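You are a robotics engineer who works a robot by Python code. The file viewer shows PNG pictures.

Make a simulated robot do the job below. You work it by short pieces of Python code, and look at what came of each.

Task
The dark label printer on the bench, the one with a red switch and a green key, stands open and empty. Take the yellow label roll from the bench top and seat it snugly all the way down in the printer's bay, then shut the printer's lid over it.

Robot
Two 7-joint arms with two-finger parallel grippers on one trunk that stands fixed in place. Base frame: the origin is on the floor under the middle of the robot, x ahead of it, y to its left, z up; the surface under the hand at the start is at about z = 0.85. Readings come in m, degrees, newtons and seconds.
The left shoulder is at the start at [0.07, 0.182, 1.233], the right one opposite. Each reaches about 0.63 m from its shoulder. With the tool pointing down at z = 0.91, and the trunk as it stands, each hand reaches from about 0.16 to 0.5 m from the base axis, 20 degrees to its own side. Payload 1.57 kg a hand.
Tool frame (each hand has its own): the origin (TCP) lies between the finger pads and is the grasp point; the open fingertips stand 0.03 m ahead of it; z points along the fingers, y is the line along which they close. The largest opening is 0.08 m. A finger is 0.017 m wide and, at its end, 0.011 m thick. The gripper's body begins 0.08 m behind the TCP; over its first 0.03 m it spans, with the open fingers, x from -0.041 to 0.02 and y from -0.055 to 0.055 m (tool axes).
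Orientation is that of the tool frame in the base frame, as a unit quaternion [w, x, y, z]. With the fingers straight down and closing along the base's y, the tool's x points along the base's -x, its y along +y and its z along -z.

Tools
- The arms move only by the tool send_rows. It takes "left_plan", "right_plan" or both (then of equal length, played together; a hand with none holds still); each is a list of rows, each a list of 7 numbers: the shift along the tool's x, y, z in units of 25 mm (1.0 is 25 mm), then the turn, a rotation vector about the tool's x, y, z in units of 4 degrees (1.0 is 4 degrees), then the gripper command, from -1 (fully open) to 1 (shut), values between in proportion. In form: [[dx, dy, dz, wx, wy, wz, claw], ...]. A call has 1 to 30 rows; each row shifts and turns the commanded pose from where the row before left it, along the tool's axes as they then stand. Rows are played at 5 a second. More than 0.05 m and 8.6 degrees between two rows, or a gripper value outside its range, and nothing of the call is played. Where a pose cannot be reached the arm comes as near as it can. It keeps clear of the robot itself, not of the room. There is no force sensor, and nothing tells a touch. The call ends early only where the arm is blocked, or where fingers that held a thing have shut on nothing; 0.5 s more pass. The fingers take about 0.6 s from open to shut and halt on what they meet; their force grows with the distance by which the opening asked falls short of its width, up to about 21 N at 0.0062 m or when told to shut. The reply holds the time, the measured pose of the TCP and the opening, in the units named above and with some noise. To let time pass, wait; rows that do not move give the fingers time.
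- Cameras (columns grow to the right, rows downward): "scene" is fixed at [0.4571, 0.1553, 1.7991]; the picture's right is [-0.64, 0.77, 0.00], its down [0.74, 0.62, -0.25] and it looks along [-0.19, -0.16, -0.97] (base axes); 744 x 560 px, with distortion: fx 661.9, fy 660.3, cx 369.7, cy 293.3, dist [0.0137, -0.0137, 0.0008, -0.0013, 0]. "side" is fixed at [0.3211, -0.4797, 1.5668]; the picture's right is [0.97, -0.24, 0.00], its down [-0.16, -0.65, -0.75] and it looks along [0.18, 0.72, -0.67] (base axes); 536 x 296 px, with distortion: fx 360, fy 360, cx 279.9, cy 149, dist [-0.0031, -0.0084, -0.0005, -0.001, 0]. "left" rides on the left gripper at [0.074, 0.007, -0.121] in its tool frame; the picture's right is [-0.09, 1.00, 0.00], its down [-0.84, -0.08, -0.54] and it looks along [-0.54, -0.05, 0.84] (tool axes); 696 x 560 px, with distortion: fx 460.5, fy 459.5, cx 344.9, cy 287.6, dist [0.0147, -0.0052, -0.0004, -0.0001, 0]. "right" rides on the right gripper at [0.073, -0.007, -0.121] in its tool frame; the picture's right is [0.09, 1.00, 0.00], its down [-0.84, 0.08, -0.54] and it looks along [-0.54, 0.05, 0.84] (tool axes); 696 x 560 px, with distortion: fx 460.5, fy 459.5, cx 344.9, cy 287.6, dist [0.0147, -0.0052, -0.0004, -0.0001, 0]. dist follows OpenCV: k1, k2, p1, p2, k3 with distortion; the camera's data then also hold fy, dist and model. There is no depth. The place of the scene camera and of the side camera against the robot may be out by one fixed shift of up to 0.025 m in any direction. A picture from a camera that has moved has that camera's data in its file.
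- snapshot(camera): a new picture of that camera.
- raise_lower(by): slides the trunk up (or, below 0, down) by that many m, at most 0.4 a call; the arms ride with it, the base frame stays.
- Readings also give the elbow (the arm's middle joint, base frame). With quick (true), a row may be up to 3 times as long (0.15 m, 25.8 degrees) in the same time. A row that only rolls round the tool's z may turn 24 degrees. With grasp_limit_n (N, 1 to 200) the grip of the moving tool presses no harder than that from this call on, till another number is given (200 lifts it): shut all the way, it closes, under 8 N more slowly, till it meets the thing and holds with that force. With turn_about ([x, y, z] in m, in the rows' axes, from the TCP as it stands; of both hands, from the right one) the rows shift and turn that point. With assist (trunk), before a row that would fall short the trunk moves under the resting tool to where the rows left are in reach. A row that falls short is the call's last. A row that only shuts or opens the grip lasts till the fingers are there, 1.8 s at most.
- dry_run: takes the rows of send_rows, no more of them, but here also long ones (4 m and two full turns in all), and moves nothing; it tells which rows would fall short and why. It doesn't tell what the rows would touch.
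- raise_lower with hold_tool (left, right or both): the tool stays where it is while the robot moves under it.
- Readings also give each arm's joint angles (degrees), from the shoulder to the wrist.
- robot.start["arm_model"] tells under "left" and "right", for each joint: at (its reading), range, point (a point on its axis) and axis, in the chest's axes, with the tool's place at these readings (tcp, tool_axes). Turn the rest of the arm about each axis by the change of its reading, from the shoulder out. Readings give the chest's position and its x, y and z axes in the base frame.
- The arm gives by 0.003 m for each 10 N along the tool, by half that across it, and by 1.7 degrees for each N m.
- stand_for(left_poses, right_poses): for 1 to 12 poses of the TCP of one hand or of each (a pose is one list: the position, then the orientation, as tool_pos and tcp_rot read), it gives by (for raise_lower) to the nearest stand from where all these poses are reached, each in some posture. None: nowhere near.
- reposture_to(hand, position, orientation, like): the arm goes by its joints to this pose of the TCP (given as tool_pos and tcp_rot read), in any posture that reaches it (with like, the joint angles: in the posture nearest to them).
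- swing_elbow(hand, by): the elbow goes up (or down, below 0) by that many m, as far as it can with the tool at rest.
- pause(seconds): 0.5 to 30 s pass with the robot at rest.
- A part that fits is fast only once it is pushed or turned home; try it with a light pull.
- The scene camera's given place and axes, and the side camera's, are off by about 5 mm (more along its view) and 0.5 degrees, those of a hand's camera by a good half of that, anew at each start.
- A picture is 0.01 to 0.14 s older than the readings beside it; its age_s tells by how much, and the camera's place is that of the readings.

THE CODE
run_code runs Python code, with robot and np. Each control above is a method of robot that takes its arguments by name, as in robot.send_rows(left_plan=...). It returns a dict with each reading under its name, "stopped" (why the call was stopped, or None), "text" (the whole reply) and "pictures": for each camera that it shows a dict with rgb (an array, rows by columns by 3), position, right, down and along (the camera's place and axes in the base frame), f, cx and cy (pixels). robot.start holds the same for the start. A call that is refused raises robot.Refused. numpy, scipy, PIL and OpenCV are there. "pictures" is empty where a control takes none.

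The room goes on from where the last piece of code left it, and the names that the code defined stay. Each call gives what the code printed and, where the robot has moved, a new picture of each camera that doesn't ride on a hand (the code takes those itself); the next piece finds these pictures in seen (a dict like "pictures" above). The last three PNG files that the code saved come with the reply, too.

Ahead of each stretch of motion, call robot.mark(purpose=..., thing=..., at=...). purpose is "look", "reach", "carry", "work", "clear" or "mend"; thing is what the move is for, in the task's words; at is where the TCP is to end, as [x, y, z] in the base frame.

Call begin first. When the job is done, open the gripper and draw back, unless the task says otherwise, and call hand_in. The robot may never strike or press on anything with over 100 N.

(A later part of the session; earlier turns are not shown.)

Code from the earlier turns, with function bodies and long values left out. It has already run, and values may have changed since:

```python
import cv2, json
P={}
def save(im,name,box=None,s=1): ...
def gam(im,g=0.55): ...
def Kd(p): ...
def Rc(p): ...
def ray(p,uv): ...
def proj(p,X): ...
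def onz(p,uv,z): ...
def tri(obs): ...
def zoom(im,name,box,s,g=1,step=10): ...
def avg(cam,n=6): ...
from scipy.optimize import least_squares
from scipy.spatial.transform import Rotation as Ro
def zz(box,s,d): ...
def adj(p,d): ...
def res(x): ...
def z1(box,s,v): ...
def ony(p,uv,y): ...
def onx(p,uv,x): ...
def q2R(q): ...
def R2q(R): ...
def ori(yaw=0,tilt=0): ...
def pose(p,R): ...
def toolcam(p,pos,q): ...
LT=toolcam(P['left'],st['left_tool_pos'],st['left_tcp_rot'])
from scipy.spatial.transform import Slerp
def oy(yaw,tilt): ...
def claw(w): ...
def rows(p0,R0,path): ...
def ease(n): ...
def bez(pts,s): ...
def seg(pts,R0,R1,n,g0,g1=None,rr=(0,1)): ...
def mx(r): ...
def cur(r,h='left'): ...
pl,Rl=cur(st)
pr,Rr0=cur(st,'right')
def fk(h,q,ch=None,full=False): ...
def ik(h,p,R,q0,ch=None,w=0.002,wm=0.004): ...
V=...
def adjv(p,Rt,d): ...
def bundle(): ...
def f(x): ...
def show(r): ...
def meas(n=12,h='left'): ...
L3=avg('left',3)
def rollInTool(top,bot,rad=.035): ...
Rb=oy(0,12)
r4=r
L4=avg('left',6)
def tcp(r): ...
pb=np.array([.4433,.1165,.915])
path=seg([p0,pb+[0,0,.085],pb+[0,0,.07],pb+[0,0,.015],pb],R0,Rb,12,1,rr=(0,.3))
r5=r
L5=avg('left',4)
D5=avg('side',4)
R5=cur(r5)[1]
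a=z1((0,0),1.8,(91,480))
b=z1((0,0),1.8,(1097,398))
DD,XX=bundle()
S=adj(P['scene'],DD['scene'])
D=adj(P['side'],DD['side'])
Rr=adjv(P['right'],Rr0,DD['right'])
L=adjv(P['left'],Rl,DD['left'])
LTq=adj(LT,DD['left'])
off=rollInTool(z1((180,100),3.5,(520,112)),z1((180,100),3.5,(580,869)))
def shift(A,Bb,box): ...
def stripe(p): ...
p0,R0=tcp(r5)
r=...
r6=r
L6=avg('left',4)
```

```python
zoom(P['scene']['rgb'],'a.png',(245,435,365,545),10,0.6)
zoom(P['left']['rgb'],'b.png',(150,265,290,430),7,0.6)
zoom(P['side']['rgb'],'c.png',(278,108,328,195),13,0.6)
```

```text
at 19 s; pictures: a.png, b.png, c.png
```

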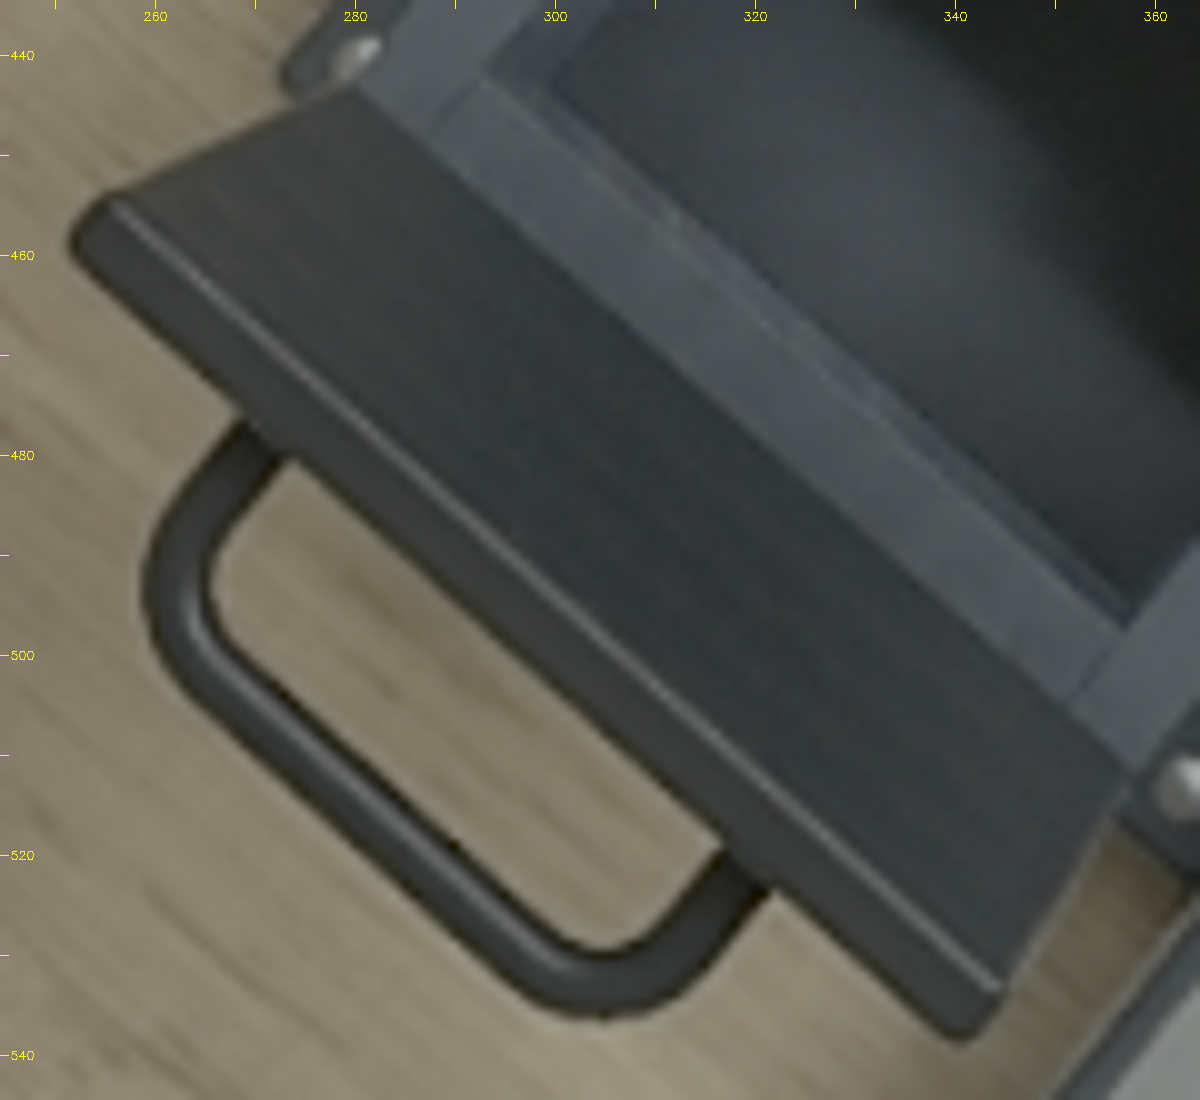

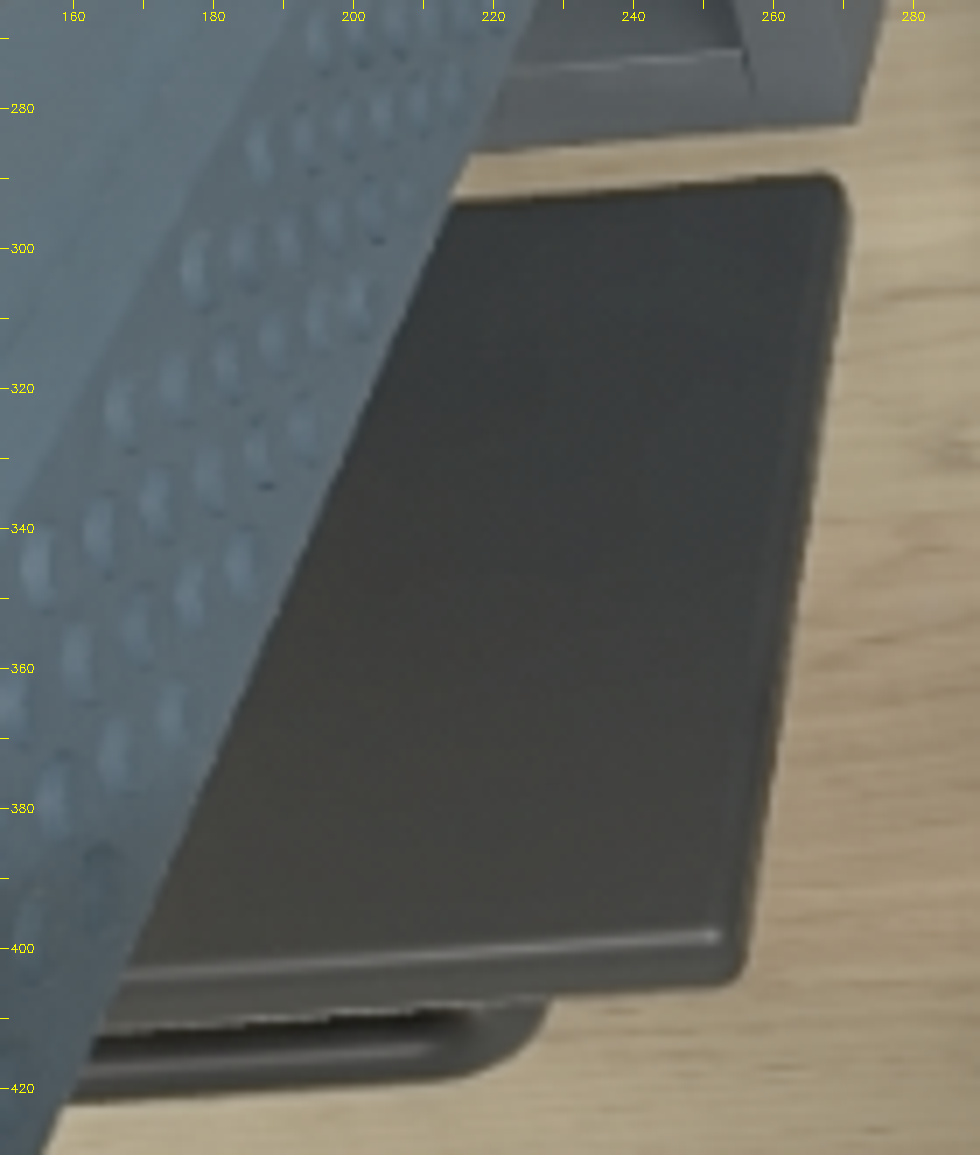

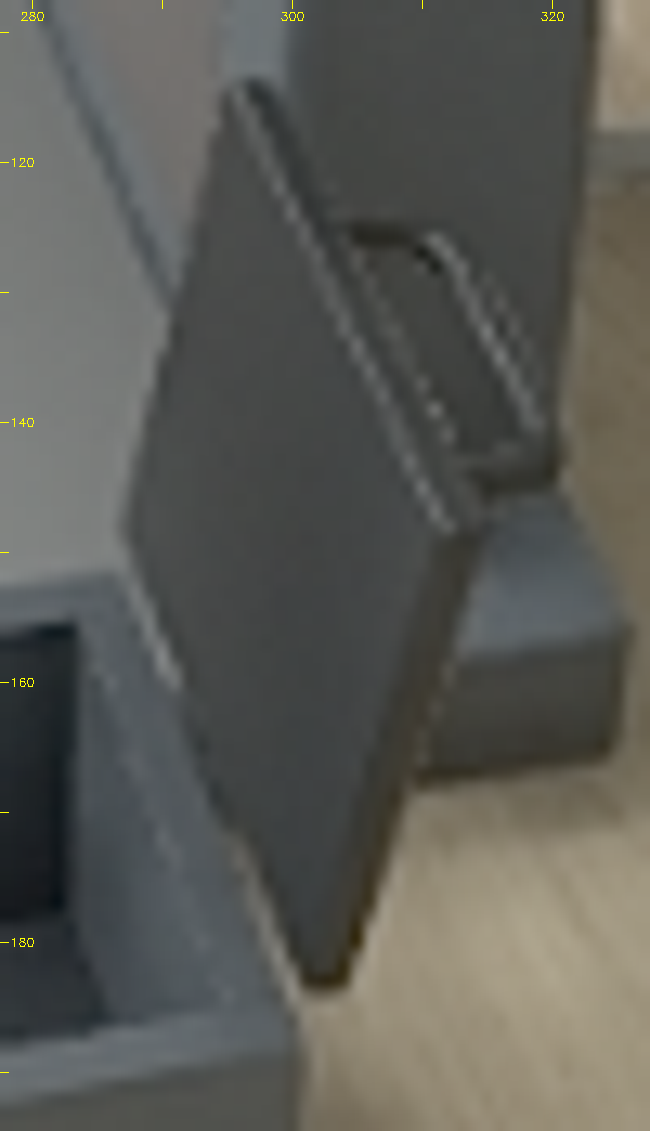

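```python
def line(p,uv):
    o,v=ray(p,uv);v=v[[0,2]]/np.linalg.norm(v[[0,2]]); n=np.array([-v[1],v[0]]); return n,n@o[[0,2]]  # n points to +x
zs=lambda v:z1((245,435),10,v); zl=lambda v:z1((150,265),7,v); zr=lambda v:z1((400,260),7,v); zd=lambda v:z1((278,108),13,v)
T=[(line(S,zs((400,792))),-1),(line(S,zs((355,843))),1),(line(L,zl((300,1023))),-1),(line(L,zl((300,1089))),1),(line(Rr,zr((640,895))),-1),(line(Rr,zr((640,950))),1)]
s=least_squares(lambda x:[n@x[:2]+sg*x[2]-c for (n,c),sg in T],[.545,1.05,.004]);print('bar',s.x,np.round(s.fun,4)); BAR=s.x[:2]
def corner(T,rr=.0025):
    s=least_squares(lambda x:[n@x+sg*rr-c for (n,c),sg in T],[.52,1.05]);return s.x,np.round(s.fun,4)
print('top outer (centre of rounding)',corner([(line(S,zs((510,648))),1),(line(L,zl((620,994))),1),(line(Rr,zr((350,857))),1)]))
print('bottom inner',corner([(line(S,zs((740,422))),-1),(line(L,zl((640,187))),-1),(line(Rr,zr((330,217))),-1),(line(D,zd((160,645))),-1)]))
print('body back edge',corner([(line(L,zl((640,142))),1),(line(Rr,zr((330,174))),1),(line(D,zd((140,650))),1)],0))
for v in [(295,985),(347,992),(445,530),(488,528)]: print(ony(D,zd(v),.0515))
print('bar side',onx(D,zd((487,325)),BAR[0]),'posts',onz(S,zs((262,440)),1.057),onz(S,zs((748,872)),1.057))
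# tower of the scale
print(tri([(L,(360,294)),(Rr,(572,310))]))
print(ony(D,z1((180,0),5,(625,192)),.25))
```

```text
bar [0.5487189  1.05090046 0.00349426] [-0.     -0.0001 -0.0006 -0.0005  0.0006  0.0005]
top outer (centre of rounding) (array([0.52206908, 1.06684778]), array([-0.0001, -0.0006,  0.0007]))
bottom inner (array([0.49911224, 0.96541631]), array([-0.0004, -0.0004,  0.0001,  0.0006]))
body back edge (array([0.49384925, 0.95836992]), array([-0.0007,  0.0007, -0.    ]))
[0.49467952 0.0515     0.96968313]
[0.50451582 0.0515     0.96537592]
[0.51481112 0.0515     1.07312415]
[0.52224079 0.0515     1.07203195]
bar side [0.5487189  0.12713373 1.04957955] posts [0.52666368 0.08136728 1.057     ] [0.52655458 0.15197473 1.057     ]
(array([0.553057  , 0.25442196, 0.8984483 ]), [array([-0.1, -0.6]), array([0. , 0.6])])
[0.55042134 0.25       1.22548274]
at 19 s; pictures: none, as the robot has not moved
```

```python
H=np.array([.4975,.9565]); PH0=101.; COR=np.array([.525,1.069]); YB=.119
def rot(pt,phi,H_=None):
    H_=H if H_ is None else H_
    a=np.radians(PH0-phi);c,s_=np.cos(a),np.sin(a);v=np.array(pt)-H_
    q=H_+np.array([c*v[0]-s_*v[1],s_*v[0]+c*v[1]]);return np.array([q[0],YB,q[1]])
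def dn(t): t=np.radians(t);return np.array([np.sin(t),0,-np.cos(t)]),np.array([np.cos(t),0,np.sin(t)])
W=.022
def hook(phi,t,depth,gap=0):
    d,n=dn(t); return rot(COR,phi)+n*(W/2+.011+gap)+d*(depth-.03),ori(-90,t)
ph,Rh=hook(101,22,-.014,.003)
p0,R0=tcp(r6); pcmd=p0+[0,0,-.004]
up=p0+[-.008,0,.085]
gopen=claw(.0715)
path1=[(p0+[0,0,-.001],R0,gopen)]+[(p0+[0,0,-.001],R0,gopen)]
pts=[p0,p0+[-.005,0,.11],p0+[-.015,0,.20],ph+[-.05,0,.04],ph]
sl=Slerp([0,1],Ro.concatenate([R0,Rh])); path2=[]
N=22
ss=ease(N); k0=min(i for i,s_ in enumerate(ss) if bez(pts,s_)[2]>.992)
for i,s_ in enumerate(ss):
    u=np.clip((i-k0)/(N-1-k0),0,1); u2=.5*u+.5*(0.5-0.5*np.cos(np.pi*u))
    path2.append((bez(pts,s_),sl(float(u2)),gopen+(claw(W)-gopen)*min(1,u*1.6)))
print(mx(rows(pcmd,R0,path1+path2)))
for p_,R_,g in path2:
    w=(1-g)*.04
    c=np.array([p_+R_.apply([sx*.0085,sy*(w/2+.011),.03]) for sx in(-1,1) for sy in(-1,1)])
    print(np.round(p_,3),round(w,3),'tip max x',np.round(c[c[:,0].argmax()][[0,2]],3),'min z',np.round(c[c[:,2].argmin()][[0,2]],3))
rest=[hook(101,22,.013,.003)+(claw(W),),hook(90,18,.032)+(claw(W),)]+[(rot(BAR,f_)-dn(18)[0]*.018,ori(-90,18),1) for f_ in(75,50,25,0)]
print(robot.dry_run(left_plan=rows(pcmd,R0,path1+path2+rest))['text'])
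```

```text
(24, np.float64(0.022), np.float64(7.7))
[0.443 0.117 0.916] 0.072 tip max x [0.458 0.889] min z [0.441 0.885]
[0.443 0.117 0.923] 0.072 tip max x [0.457 0.895] min z [0.441 0.892]
[0.442 0.117 0.934] 0.072 tip max x [0.457 0.906] min z [0.44  0.902]
[0.442 0.117 0.948] 0.072 tip max x [0.456 0.92 ] min z [0.44  0.917]
[0.441 0.117 0.966] 0.072 tip max x [0.455 0.938] min z [0.439 0.935]
[0.44  0.117 0.986] 0.072 tip max x [0.455 0.958] min z [0.438 0.955]
[0.44  0.117 1.007] 0.072 tip max x [0.455 0.98 ] min z [0.438 0.976]
[0.441 0.117 1.03 ] 0.066 tip max x [0.458 1.003] min z [0.436 0.998]
[0.443 0.117 1.052] 0.061 tip max x [0.463 1.026] min z [0.436 1.019]
[0.446 0.117 1.072] 0.056 tip max x [0.47  1.048] min z [0.437 1.038]
[0.452 0.118 1.091] 0.05 tip max x [0.478 1.067] min z [0.44  1.056]
[0.459 0.118 1.106] 0.045 tip max x [0.488 1.083] min z [0.445 1.071]
[0.467 0.118 1.118] 0.04 tip max x [0.499 1.096] min z [0.452 1.082]
[0.477 0.118 1.126] 0.035 tip max x [0.51  1.105] min z [0.462 1.09 ]
[0.488 0.119 1.131] 0.029 tip max x [0.52 1.11] min z [0.473 1.094]
[0.498 0.119 1.132] 0.024 tip max x [0.53  1.112] min z [0.485 1.096]
[0.507 0.119 1.131] 0.022 tip max x [0.539 1.111] min z [0.495 1.095]
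[0.516 0.119 1.129] 0.022 tip max x [0.548 1.109] min z [0.504 1.092]
[0.523 0.119 1.125] 0.022 tip max x [0.555 1.106] min z [0.511 1.089]
[0.528 0.119 1.122] 0.022 tip max x [0.56  1.103] min z [0.517 1.086]
[0.531 0.119 1.12 ] 0.022 tip max x [0.563 1.1  ] min z [0.521 1.084]
[0.532 0.119 1.119] 0.022 tip max x [0.563 1.1  ] min z [0.523 1.083]
every row is in reach
at 19 s; pictures: scene, side
```

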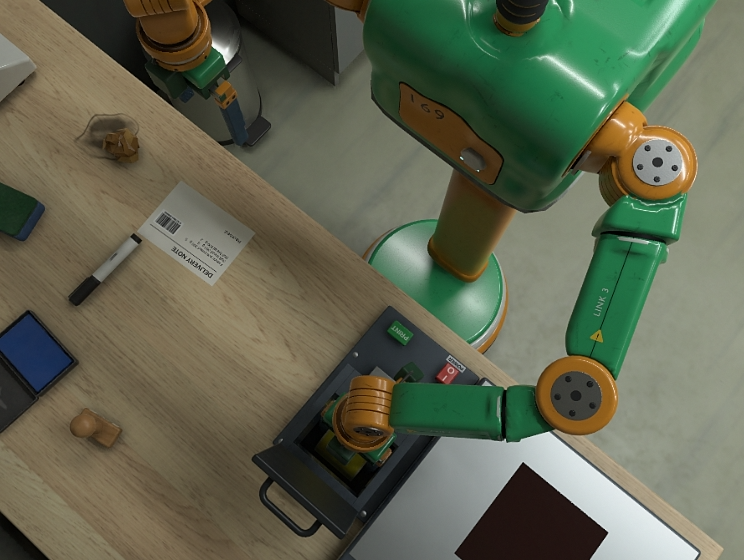

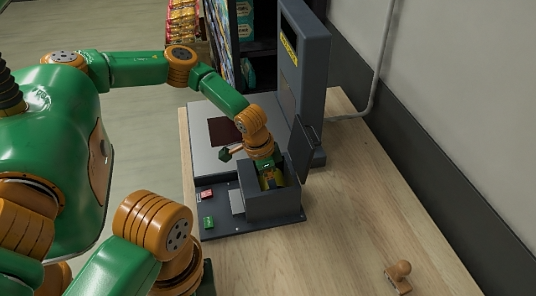

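```python
g2=claw(.0705)
robot.mark(purpose='clear',thing='yellow label roll',at=[.44,.117,1.007])
r=robot.send_rows(left_plan=[[0,0,0,0,0,0,g2]]); show(r)
if r['left_width']>.067:
    p0,R0=tcp(r); print(p0)
    pth=[(p_+[0,-.001,0],R_,max(g,g2)) for p_,R_,g in path2]
    robot.mark(purpose='reach',thing="printer's lid",at=[float(v) for v in ph])
    r=robot.send_rows(left_plan=rows(p0,R0,pth)); show(r); r7=r; print(ph,R2q(Rh),tcp(r)[0])
    L7=avg('left',6); zoom(L7['rgb'],'l.png',(0,0,696,560),1.8,0.7,step=20)
    D7=avg('side',4); zoom(D7['rgb'],'m.png',(215,65,345,235),7,0.7)
```

```text
None [0.4428, 0.1168, 0.9124] [0.104, 0.001, 0.995, 0.0] 0.0709 [76.6, 26.9, -99.8, 79.2, 69.9, -65.7, 58.8] [0.0024, -0.0014, 1.2334]
[0.44338678 0.11761403 0.91164053]
None [0.5302, 0.1163, 1.1186] [0.135, 0.693, 0.695, 0.135] 0.0212 [102.8, 17.2, -91.0, 55.4, 84.7, -81.7, -51.1] [0.0024, -0.0005, 1.2331]
[0.53169691 0.119      1.11916125] [0.13492233454214744, 0.6941152380128942, 0.6941152380128943, 0.13492233454214742] [0.53025046 0.11717291 1.11814303]
at 25 s; pictures: scene, side, l.png, m.png
```

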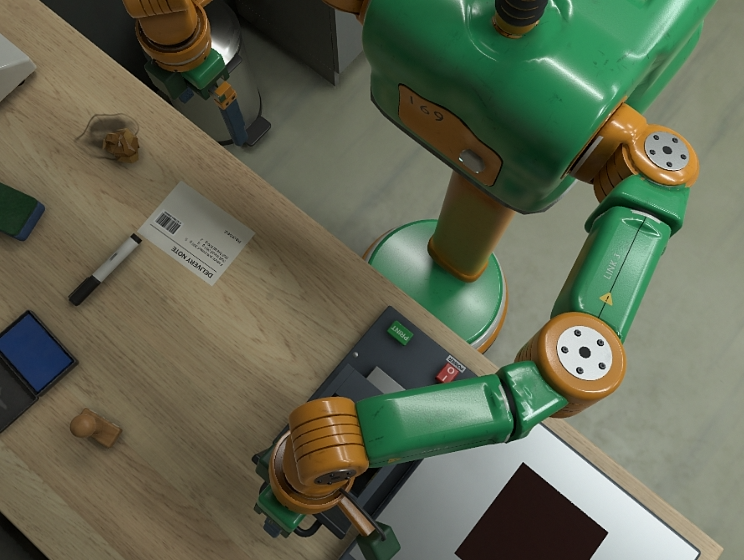

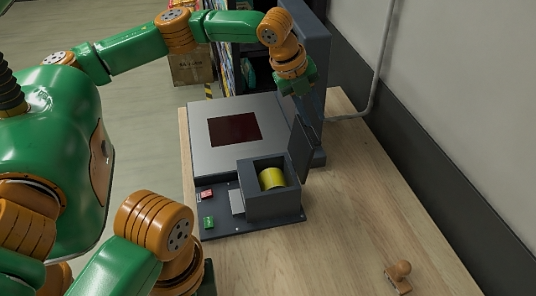

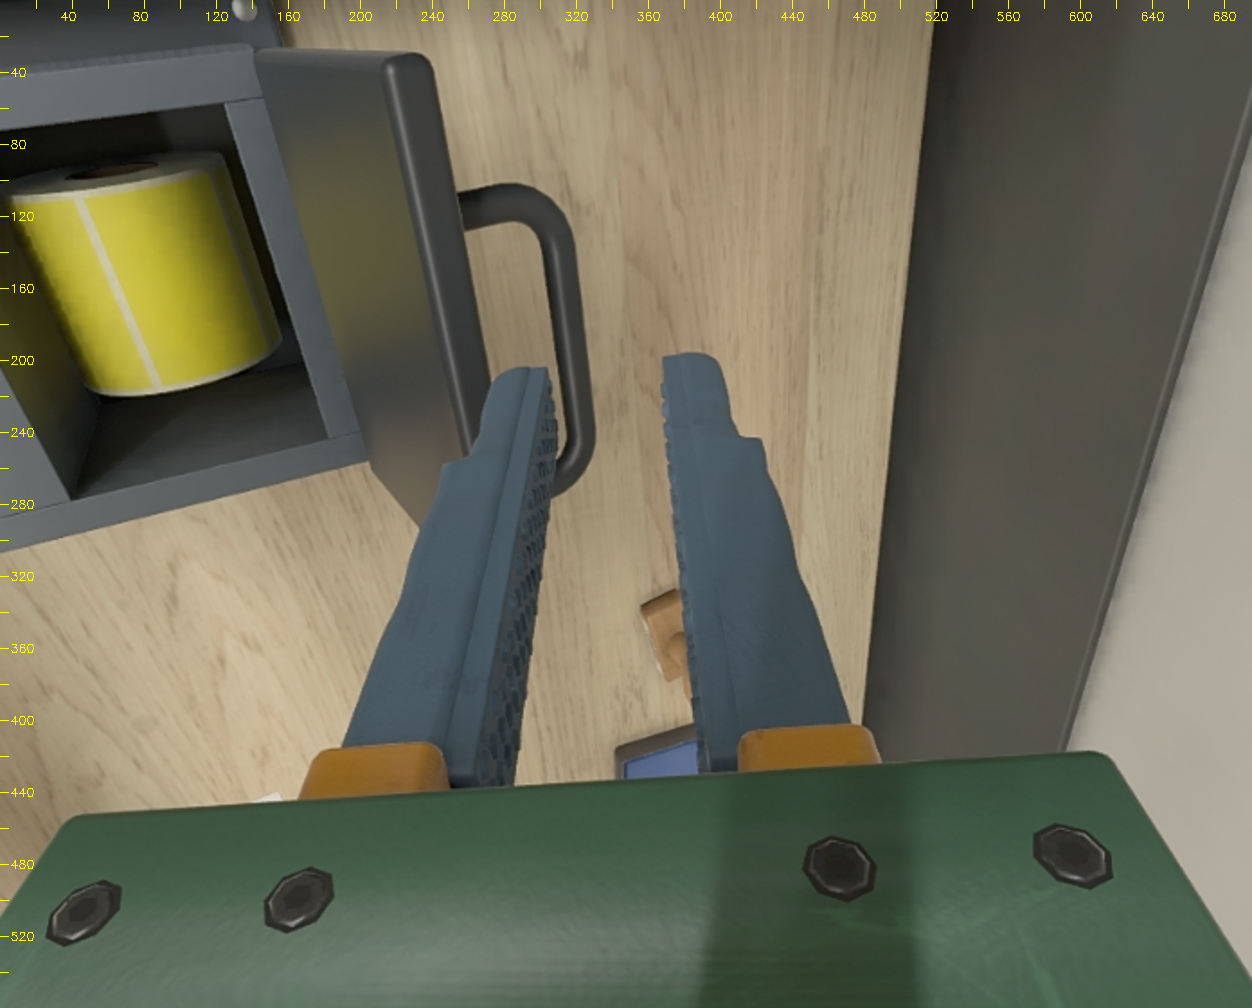

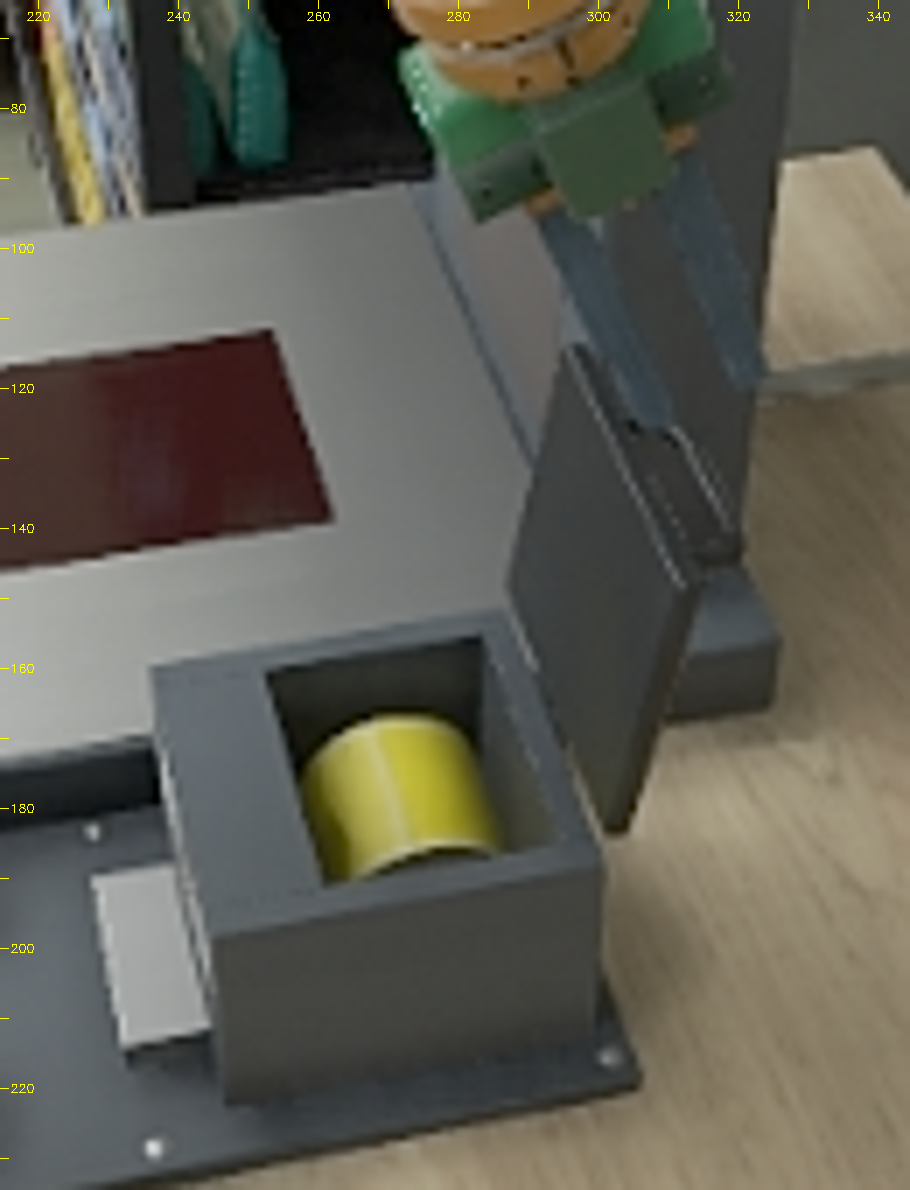

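```python
R7=cur(r7)[1]; Lq7=adjv(L7,R7,DD['left']); z7=lambda v:z1((0,0),1.8,v)
for n,v in dict(iBL=(224,103),iBR=(329,439),iFR=(71,499)).items(): print(n,np.round(onz(Lq7,z7(v),.9534),4),np.round(XX[n],4))
print('stripe',tri([(Lq7,z7((77,194))),(D,z1((215,65),7,(376,717)))]),tri([(Lq7,z7((160,394))),(D,z1((215,65),7,(408,853)))]))
T2=T+[(line(Lq7,z7((553,330))),-1),(line(Lq7,z7((586,330))),1)]
s=least_squares(lambda x:[n@x[:2]+sg*x[2]-c for (n,c),sg in T2],[.545,1.05,.004]);print('bar',s.x,np.round(s.fun,4))
print('top outer',corner([(line(S,zs((510,648))),1),(line(L,zl((620,994))),1),(line(Rr,zr((350,857))),1),(line(Lq7,z7((478,300))),1)]))
p7=tcp(r7)[0]
print('bar in tool',R7.inv().apply(rot(BAR,101)-p7),'corner',R7.inv().apply(rot(COR,101)-p7))
print('direct',[np.round(onz(LTq,z7(v),z_),4) for v,z_ in [((553,330),.0695),((586,330),.0695),((478,300),.045)]])
for v in [(547,368),(490,392),(473,445),(444,465),(663,356),(722,375),(733,425),(762,440)]: print(np.round(onx(LTq,z7(v),.0083),4))
```

```text
iBL [0.4852 0.1692 0.9534] [0.4856 0.1691 0.9538]
iBR [0.4848 0.0633 0.9534] [0.4863 0.0638 0.9524]
iFR [0.4038 0.064  0.9534] [0.4046 0.0633 0.9534]
stripe (array([0.43997001, 0.14972508, 0.94058365]), [array([3. , 0.5]), array([-0.5, -0.1])]) (array([0.43773941, 0.08594297, 0.93695255]), [array([0.7, 0.1]), array([-0.2, -0. ])])
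bar [0.54811717 1.0513663  0.00360117] [-0.0007 -0.0005 -0.0008 -0.0004  0.0004  0.0005  0.001   0.0003]
top outer (array([0.52170057, 1.06717834]), array([-0.0004, -0.0006,  0.0006,  0.0004]))
bar in tool [ 0.00181212 -0.00808007  0.06926337] corner [ 0.00186821 -0.02328443  0.04359229]
direct [array([ 0.0022, -0.0137,  0.0695]), array([ 0.0015, -0.0058,  0.0695]), array([ 0.0187, -0.0255,  0.045 ])]
[ 0.0083 -0.0115  0.0308]
[ 0.0083 -0.0217  0.0214]
[ 0.0083 -0.0218 -0.0001]
[ 0.0083 -0.0256 -0.0064]
[0.0083 0.0116 0.0319]
[0.0083 0.0221 0.0202]
[ 0.0083  0.0218 -0.0005]
[ 0.0083  0.0257 -0.0066]
at 25 s; pictures: none, as the robot has not moved
```

```python
n22=dn(22)[1][[0,2]]
BAR=BAR-.0015*n22; COR=COR-.0015*n22; H=np.array([.4965,.9565])
g=claw(W)
keys=[(101,22,-.010,.003),(101,22,-.002,.003),(101,22,.007,.002),(100,22,.013,0),(97.5,21.3,.018,0),(94.5,20.3,.024,0),(92,19.4,.029,0),(91,19,.031,0)]
path=[hook(*k)+(g,) for k in keys]
print(mx(rows(p7,R7,path)), path[-1][1].inv().apply(rot(BAR,91)-path[-1][0]))
robot.mark(purpose='reach',thing="printer's lid",at=[float(v) for v in path[-1][0]])
r=robot.send_rows(left_plan=rows(p7,R7,path)); show(r); r8=r; print(path[-1][0],tcp(r)[0])
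L8=avg('left',4); zoom(L8['rgb'],'l.png',(0,0,696,560),1.8,0.7,step=20)
D8=avg('side',4); zoom(D8['rgb'],'m.png',(215,65,345,235),7,0.7)
```

```text
(8, np.float64(0.009), np.float64(1.0)) [ 2.38869089e-19 -1.40451478e-03  2.05871611e-02]
None [0.5247, 0.1192, 1.0788] [0.118, 0.698, 0.696, 0.119] 0.0211 [97.6, 18.0, -91.6, 56.8, 83.4, -79.5, -50.6] [0.0024, -0.0007, 1.2331]
[0.52488651 0.119      1.07766195] [0.52450158 0.11921689 1.07869906]
at 27 s; pictures: scene, side, l.png, m.png
```

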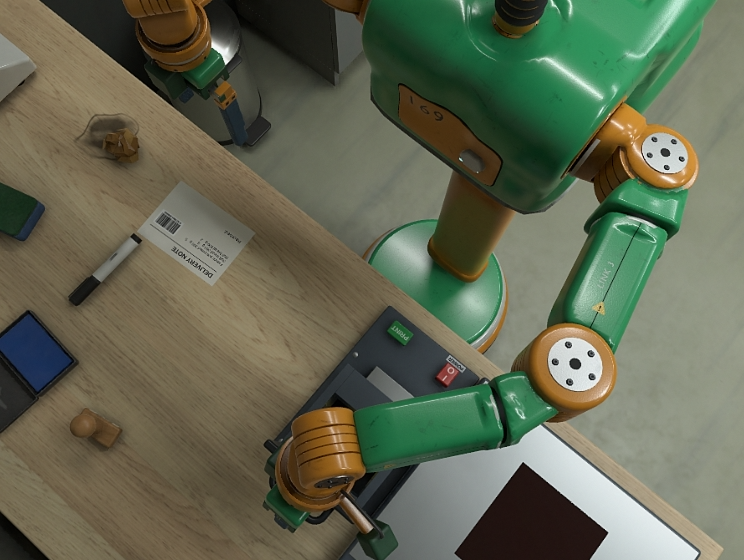

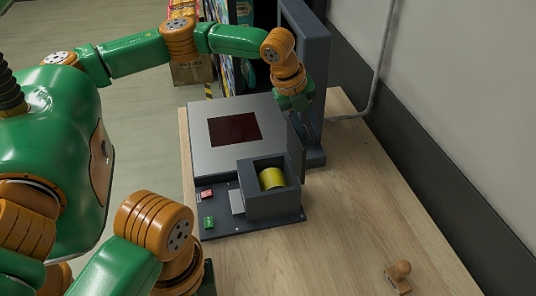

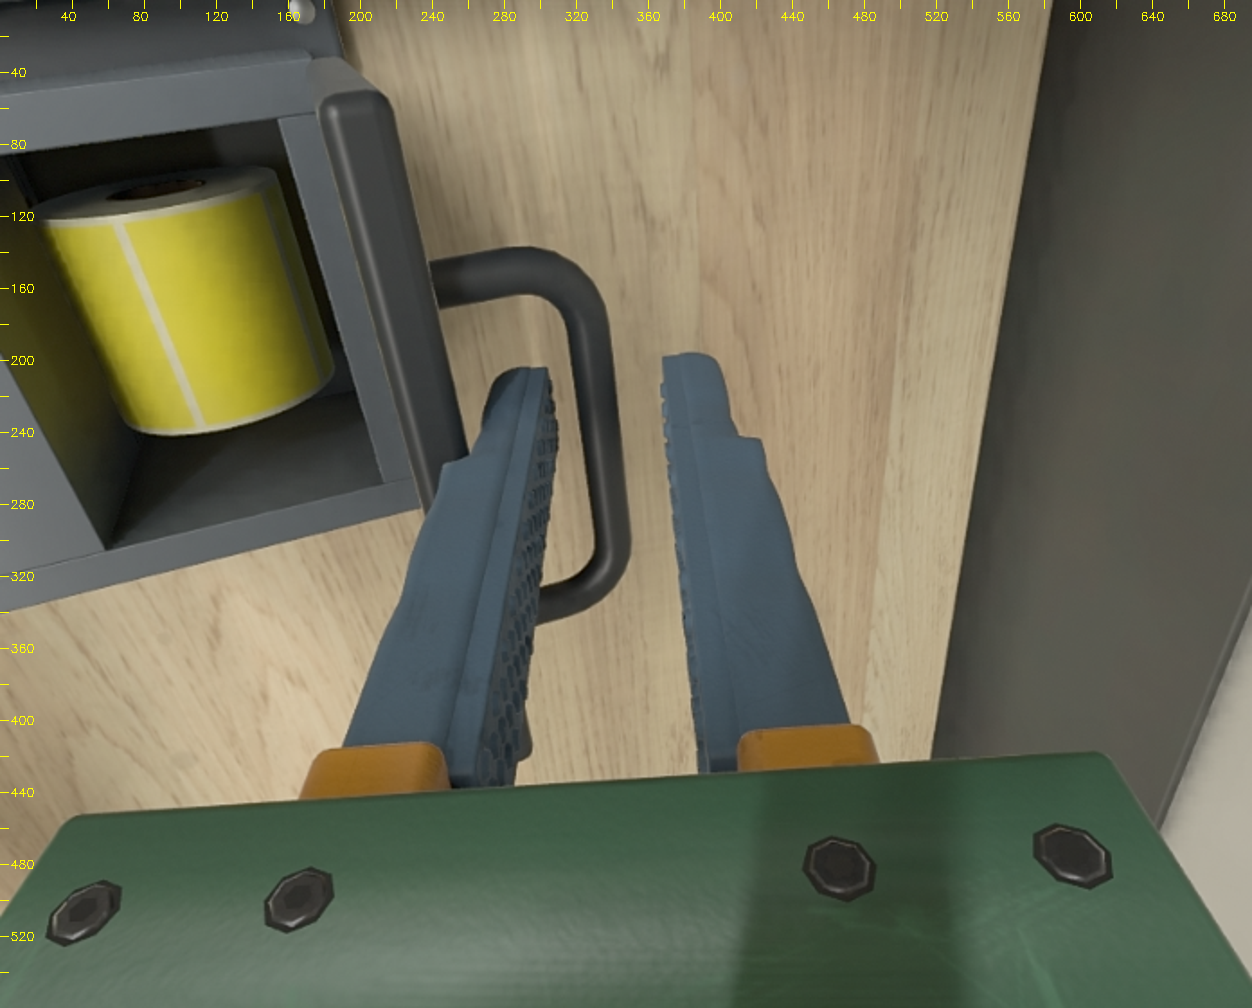

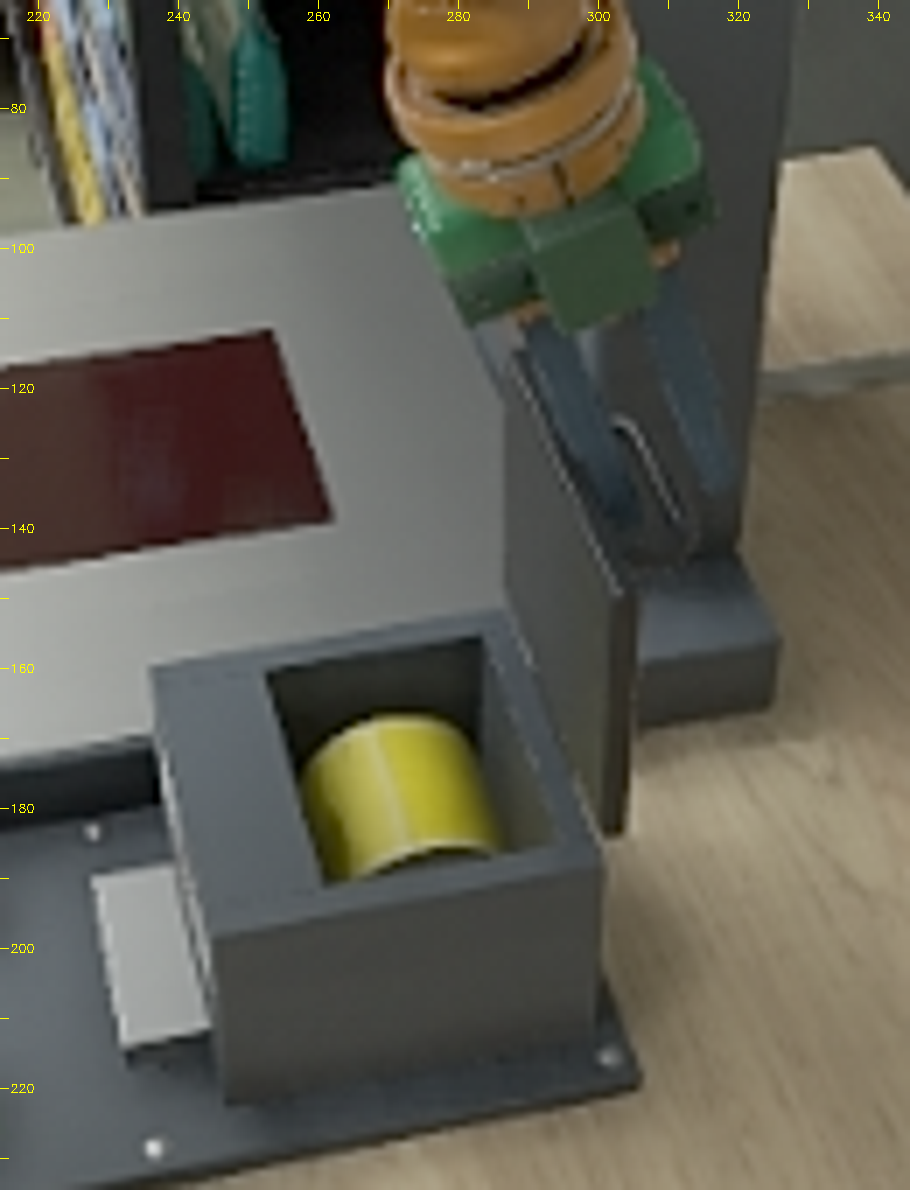

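```python
p8,R8=tcp(r8)
Rk=ori(-90,19); d19,n19=dn(19); DEP=.0175
pk=rot(BAR,91.3)-d19*DEP
print(pk-p8)
robot.mark(purpose='reach',thing="printer's lid",at=[float(v) for v in pk])
r=robot.send_rows(left_plan=rows(p8,R8,[(pk,Rk,1),(pk,Rk,1),(pk,Rk,1)]),grasp_limit_n=8); show(r)
if .004<r['left_width']<.012:
    path=[(rot(BAR,91.3+(10-91.3)*s_)-d19*DEP,Rk,1) for s_ in ease(16)]
    robot.mark(purpose='work',thing="printer's lid",at=[float(v) for v in rot(BAR,0)-d19*DEP])
    r=robot.send_rows(left_plan=rows(pk,Rk,path)); show(r); pcm=path[-1][0]; print(pcm,tcp(r)[0])
r9=r
L9=avg('left',4); zoom(L9['rgb'],'l.png',(0,0,696,560),1.8,0.7,step=20)
D9=avg('side',4); zoom(D9['rgb'],'m.png',(195,85,325,245),7,0.7)
```

```text
[ 0.00059163 -0.00021689 -0.00459151]
None [0.5249, 0.1184, 1.0725] [0.116, 0.7, 0.695, 0.116] 0.008 [96.9, 18.3, -91.6, 57.0, 83.3, -79.0, -50.8] [0.0035, -0.001, 1.2328]
None [0.3983, 0.1184, 1.0222] [0.117, 0.698, 0.697, 0.119] 0.008 [94.4, 40.7, -97.6, 116.0, 71.8, -79.7, -12.3] [0.0064, -0.0003, 1.2312]
[0.39609123 0.119      1.02222925] [0.3977664  0.11936167 1.02207957]
at 32 s; pictures: scene, side, l.png, m.png
```

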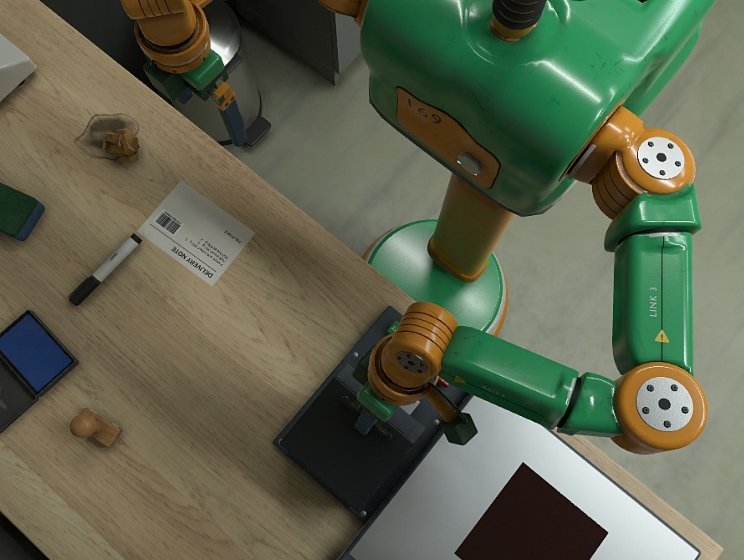

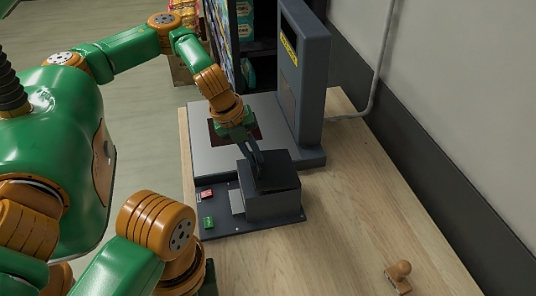

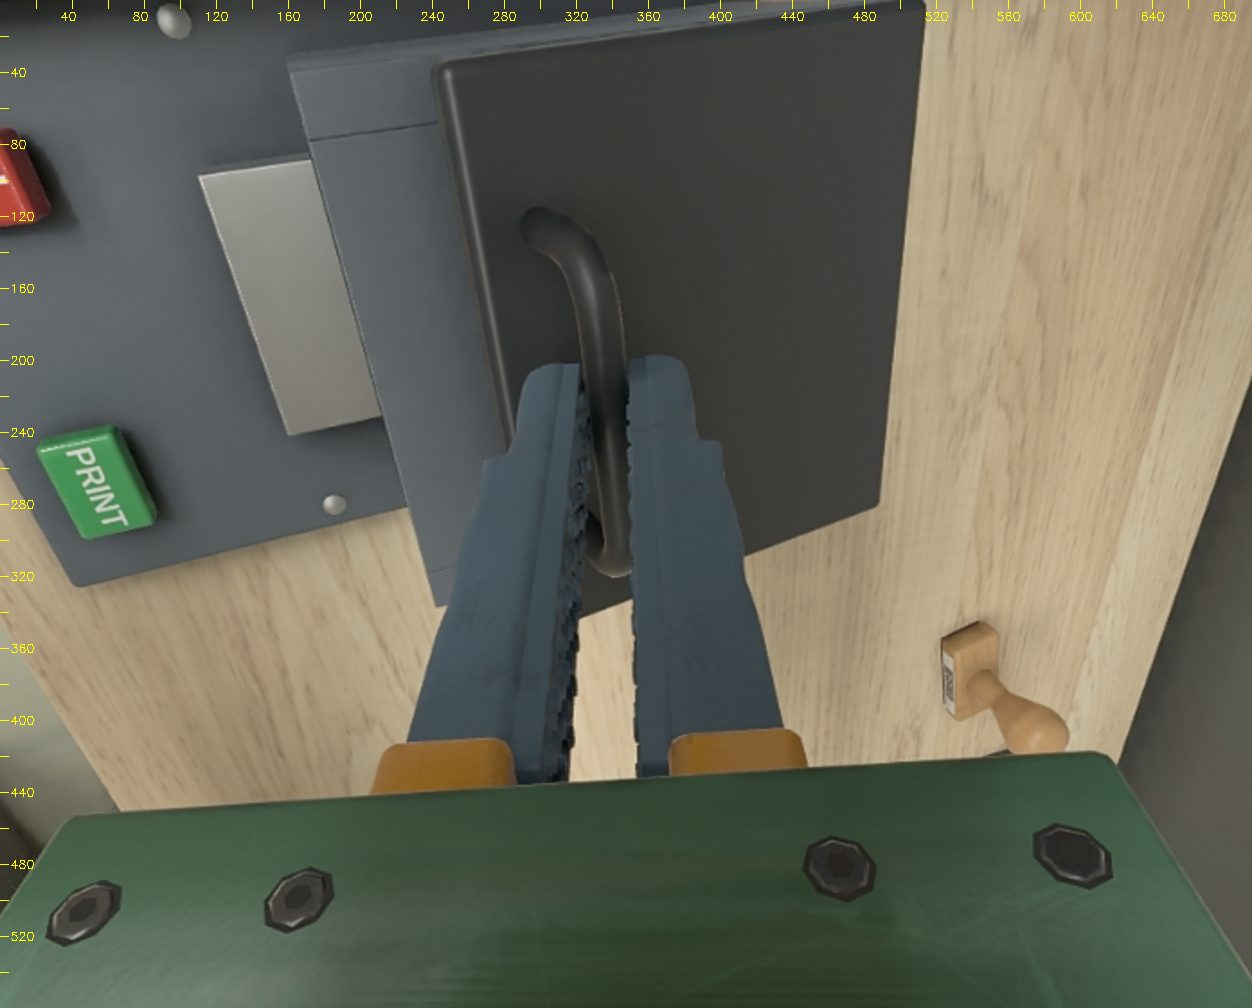

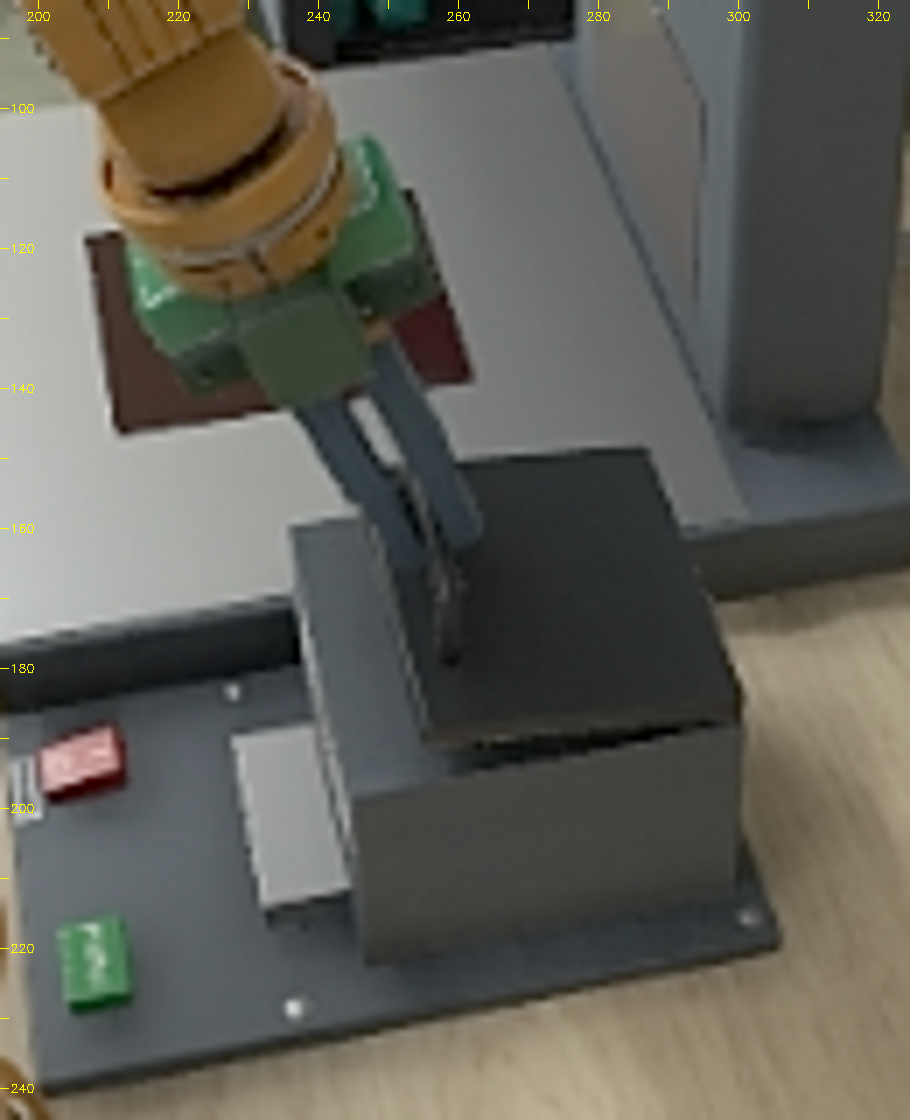

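```python
zd9=lambda v:z1((195,85),7,v)
print([np.round(ony(D,zd9(v),.0515),4) for v in [(424,738),(426,752),(741,688),(742,706)]])
end=pcm+np.array([.0005,0,-.018])
robot.mark(purpose='work',thing="printer's lid",at=[float(v) for v in end])
r=robot.send_rows(left_plan=rows(pcm,Rk,seg([pcm,pcm+[.002,0,-.008],end],Rk,Rk,6,1))); show(r); r10=r; print(end,tcp(r)[0])
L10=avg('left',4); zoom(L10['rgb'],'l.png',(0,0,696,560),1.8,0.7,step=20)
D10=avg('side',4); zoom(D10['rgb'],'m.png',(195,85,325,245),7,0.7)
```

```text
[array([0.3896, 0.0515, 0.9744]), array([0.39  , 0.0515, 0.9676]), array([0.495 , 0.0515, 0.9712]), array([0.4958, 0.0515, 0.9623])]
None [0.3954, 0.1191, 1.0098] [0.118, 0.699, 0.696, 0.117] 0.008 [92.0, 40.4, -98.6, 114.8, 69.5, -77.8, -12.6] [0.0017, -0.0008, 1.2301]
[0.39659123 0.119      1.00422925] [0.39535561 0.1198373  1.00944336]
at 33 s; pictures: scene, side, l.png, m.png
```

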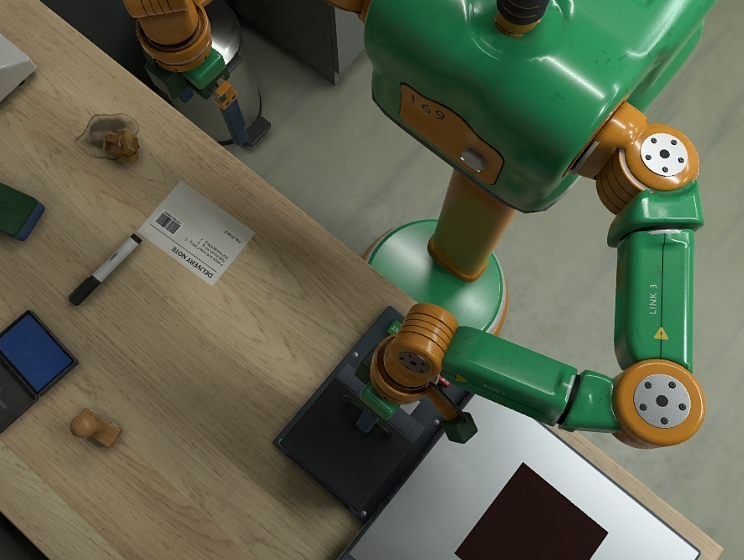

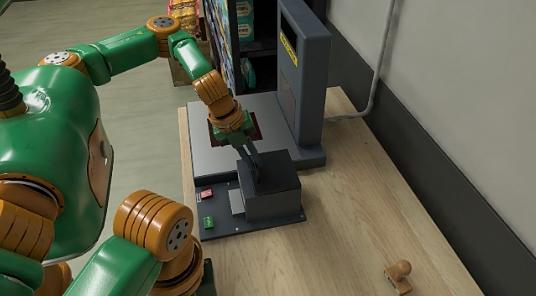

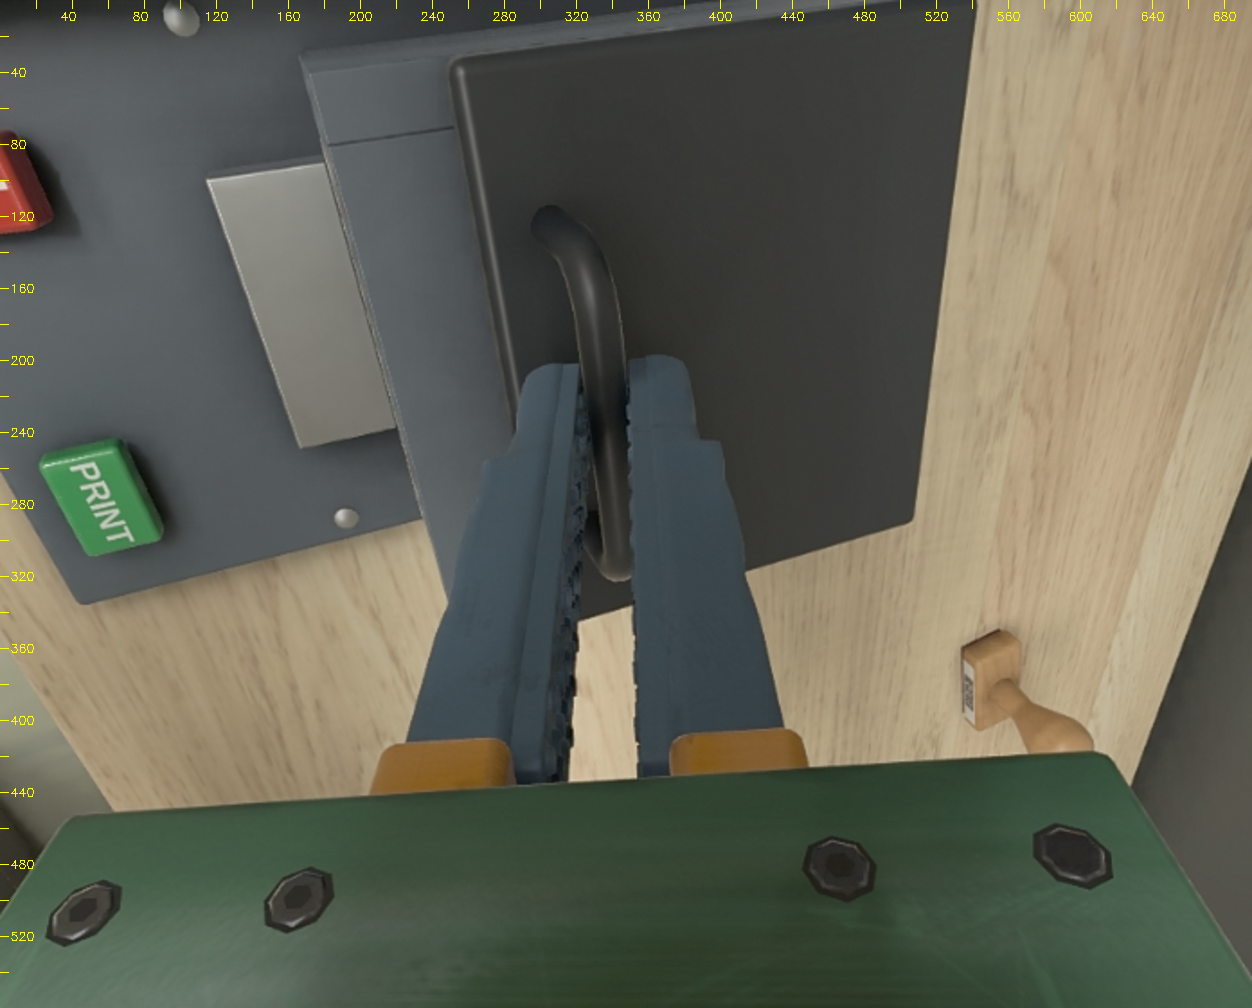

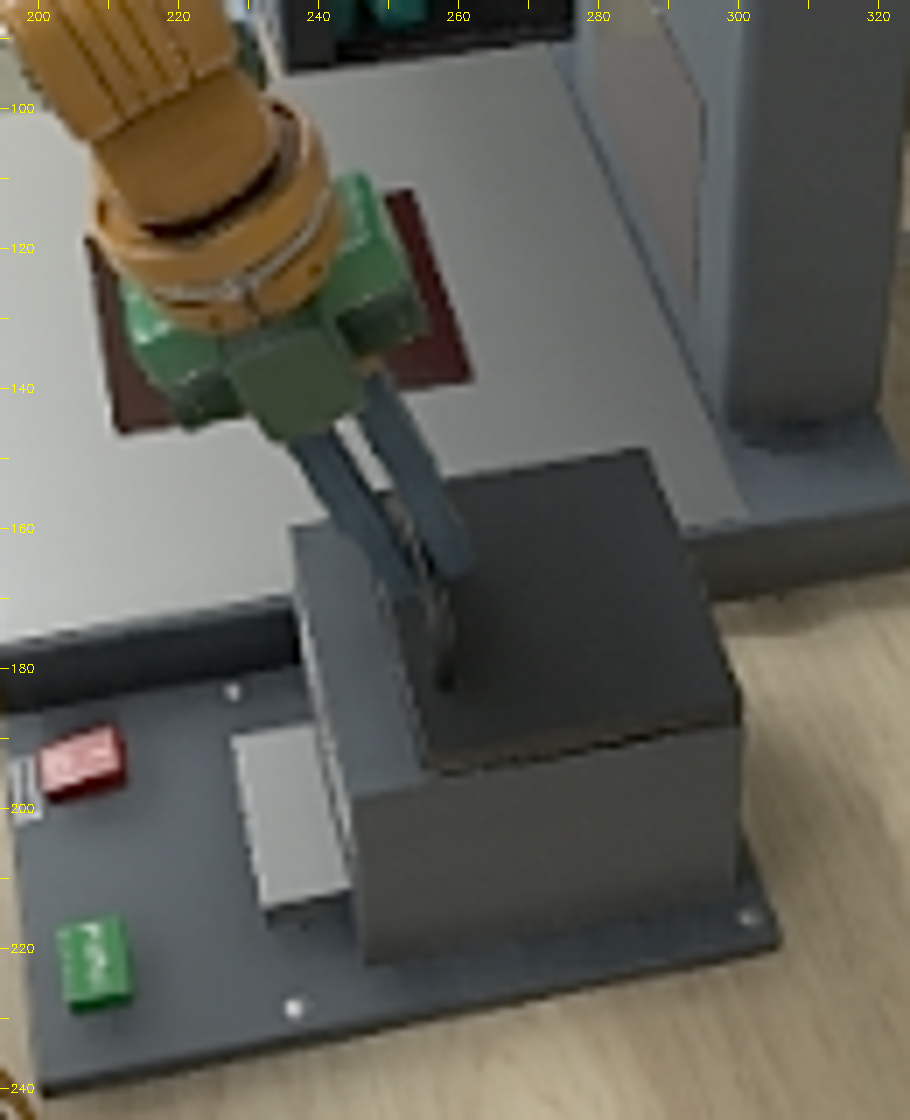

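```python
Lq=adjv(L10,cur(r10)[1],DD['left'])
print([np.round(ony(Lq,z7(v),.0515),4) for v in [(580,622),(748,572),(912,521)]])
print([np.round(ony(Lq,z7(v),.1808),4) for v in [(470,57),(700,28),(900,2)]])
print('rim',[np.round(ony(Lq,z7(v),.169),4) for v in [(329,145),(453,127)]])
zoom(D10['rgb'],'m.png',(235,175,310,210),16,0.6)
```

```text
[array([0.396 , 0.0515, 0.9642]), array([0.4446, 0.0515, 0.9644]), array([0.4977, 0.0515, 0.9635])]
[array([0.3958, 0.1808, 0.945 ]), array([0.4431, 0.1808, 0.9483]), array([0.4884, 0.1808, 0.9511])]
rim [array([0.3657, 0.169 , 0.9435]), array([0.3902, 0.169 , 0.9438])]
at 33 s; pictures: m.png
```

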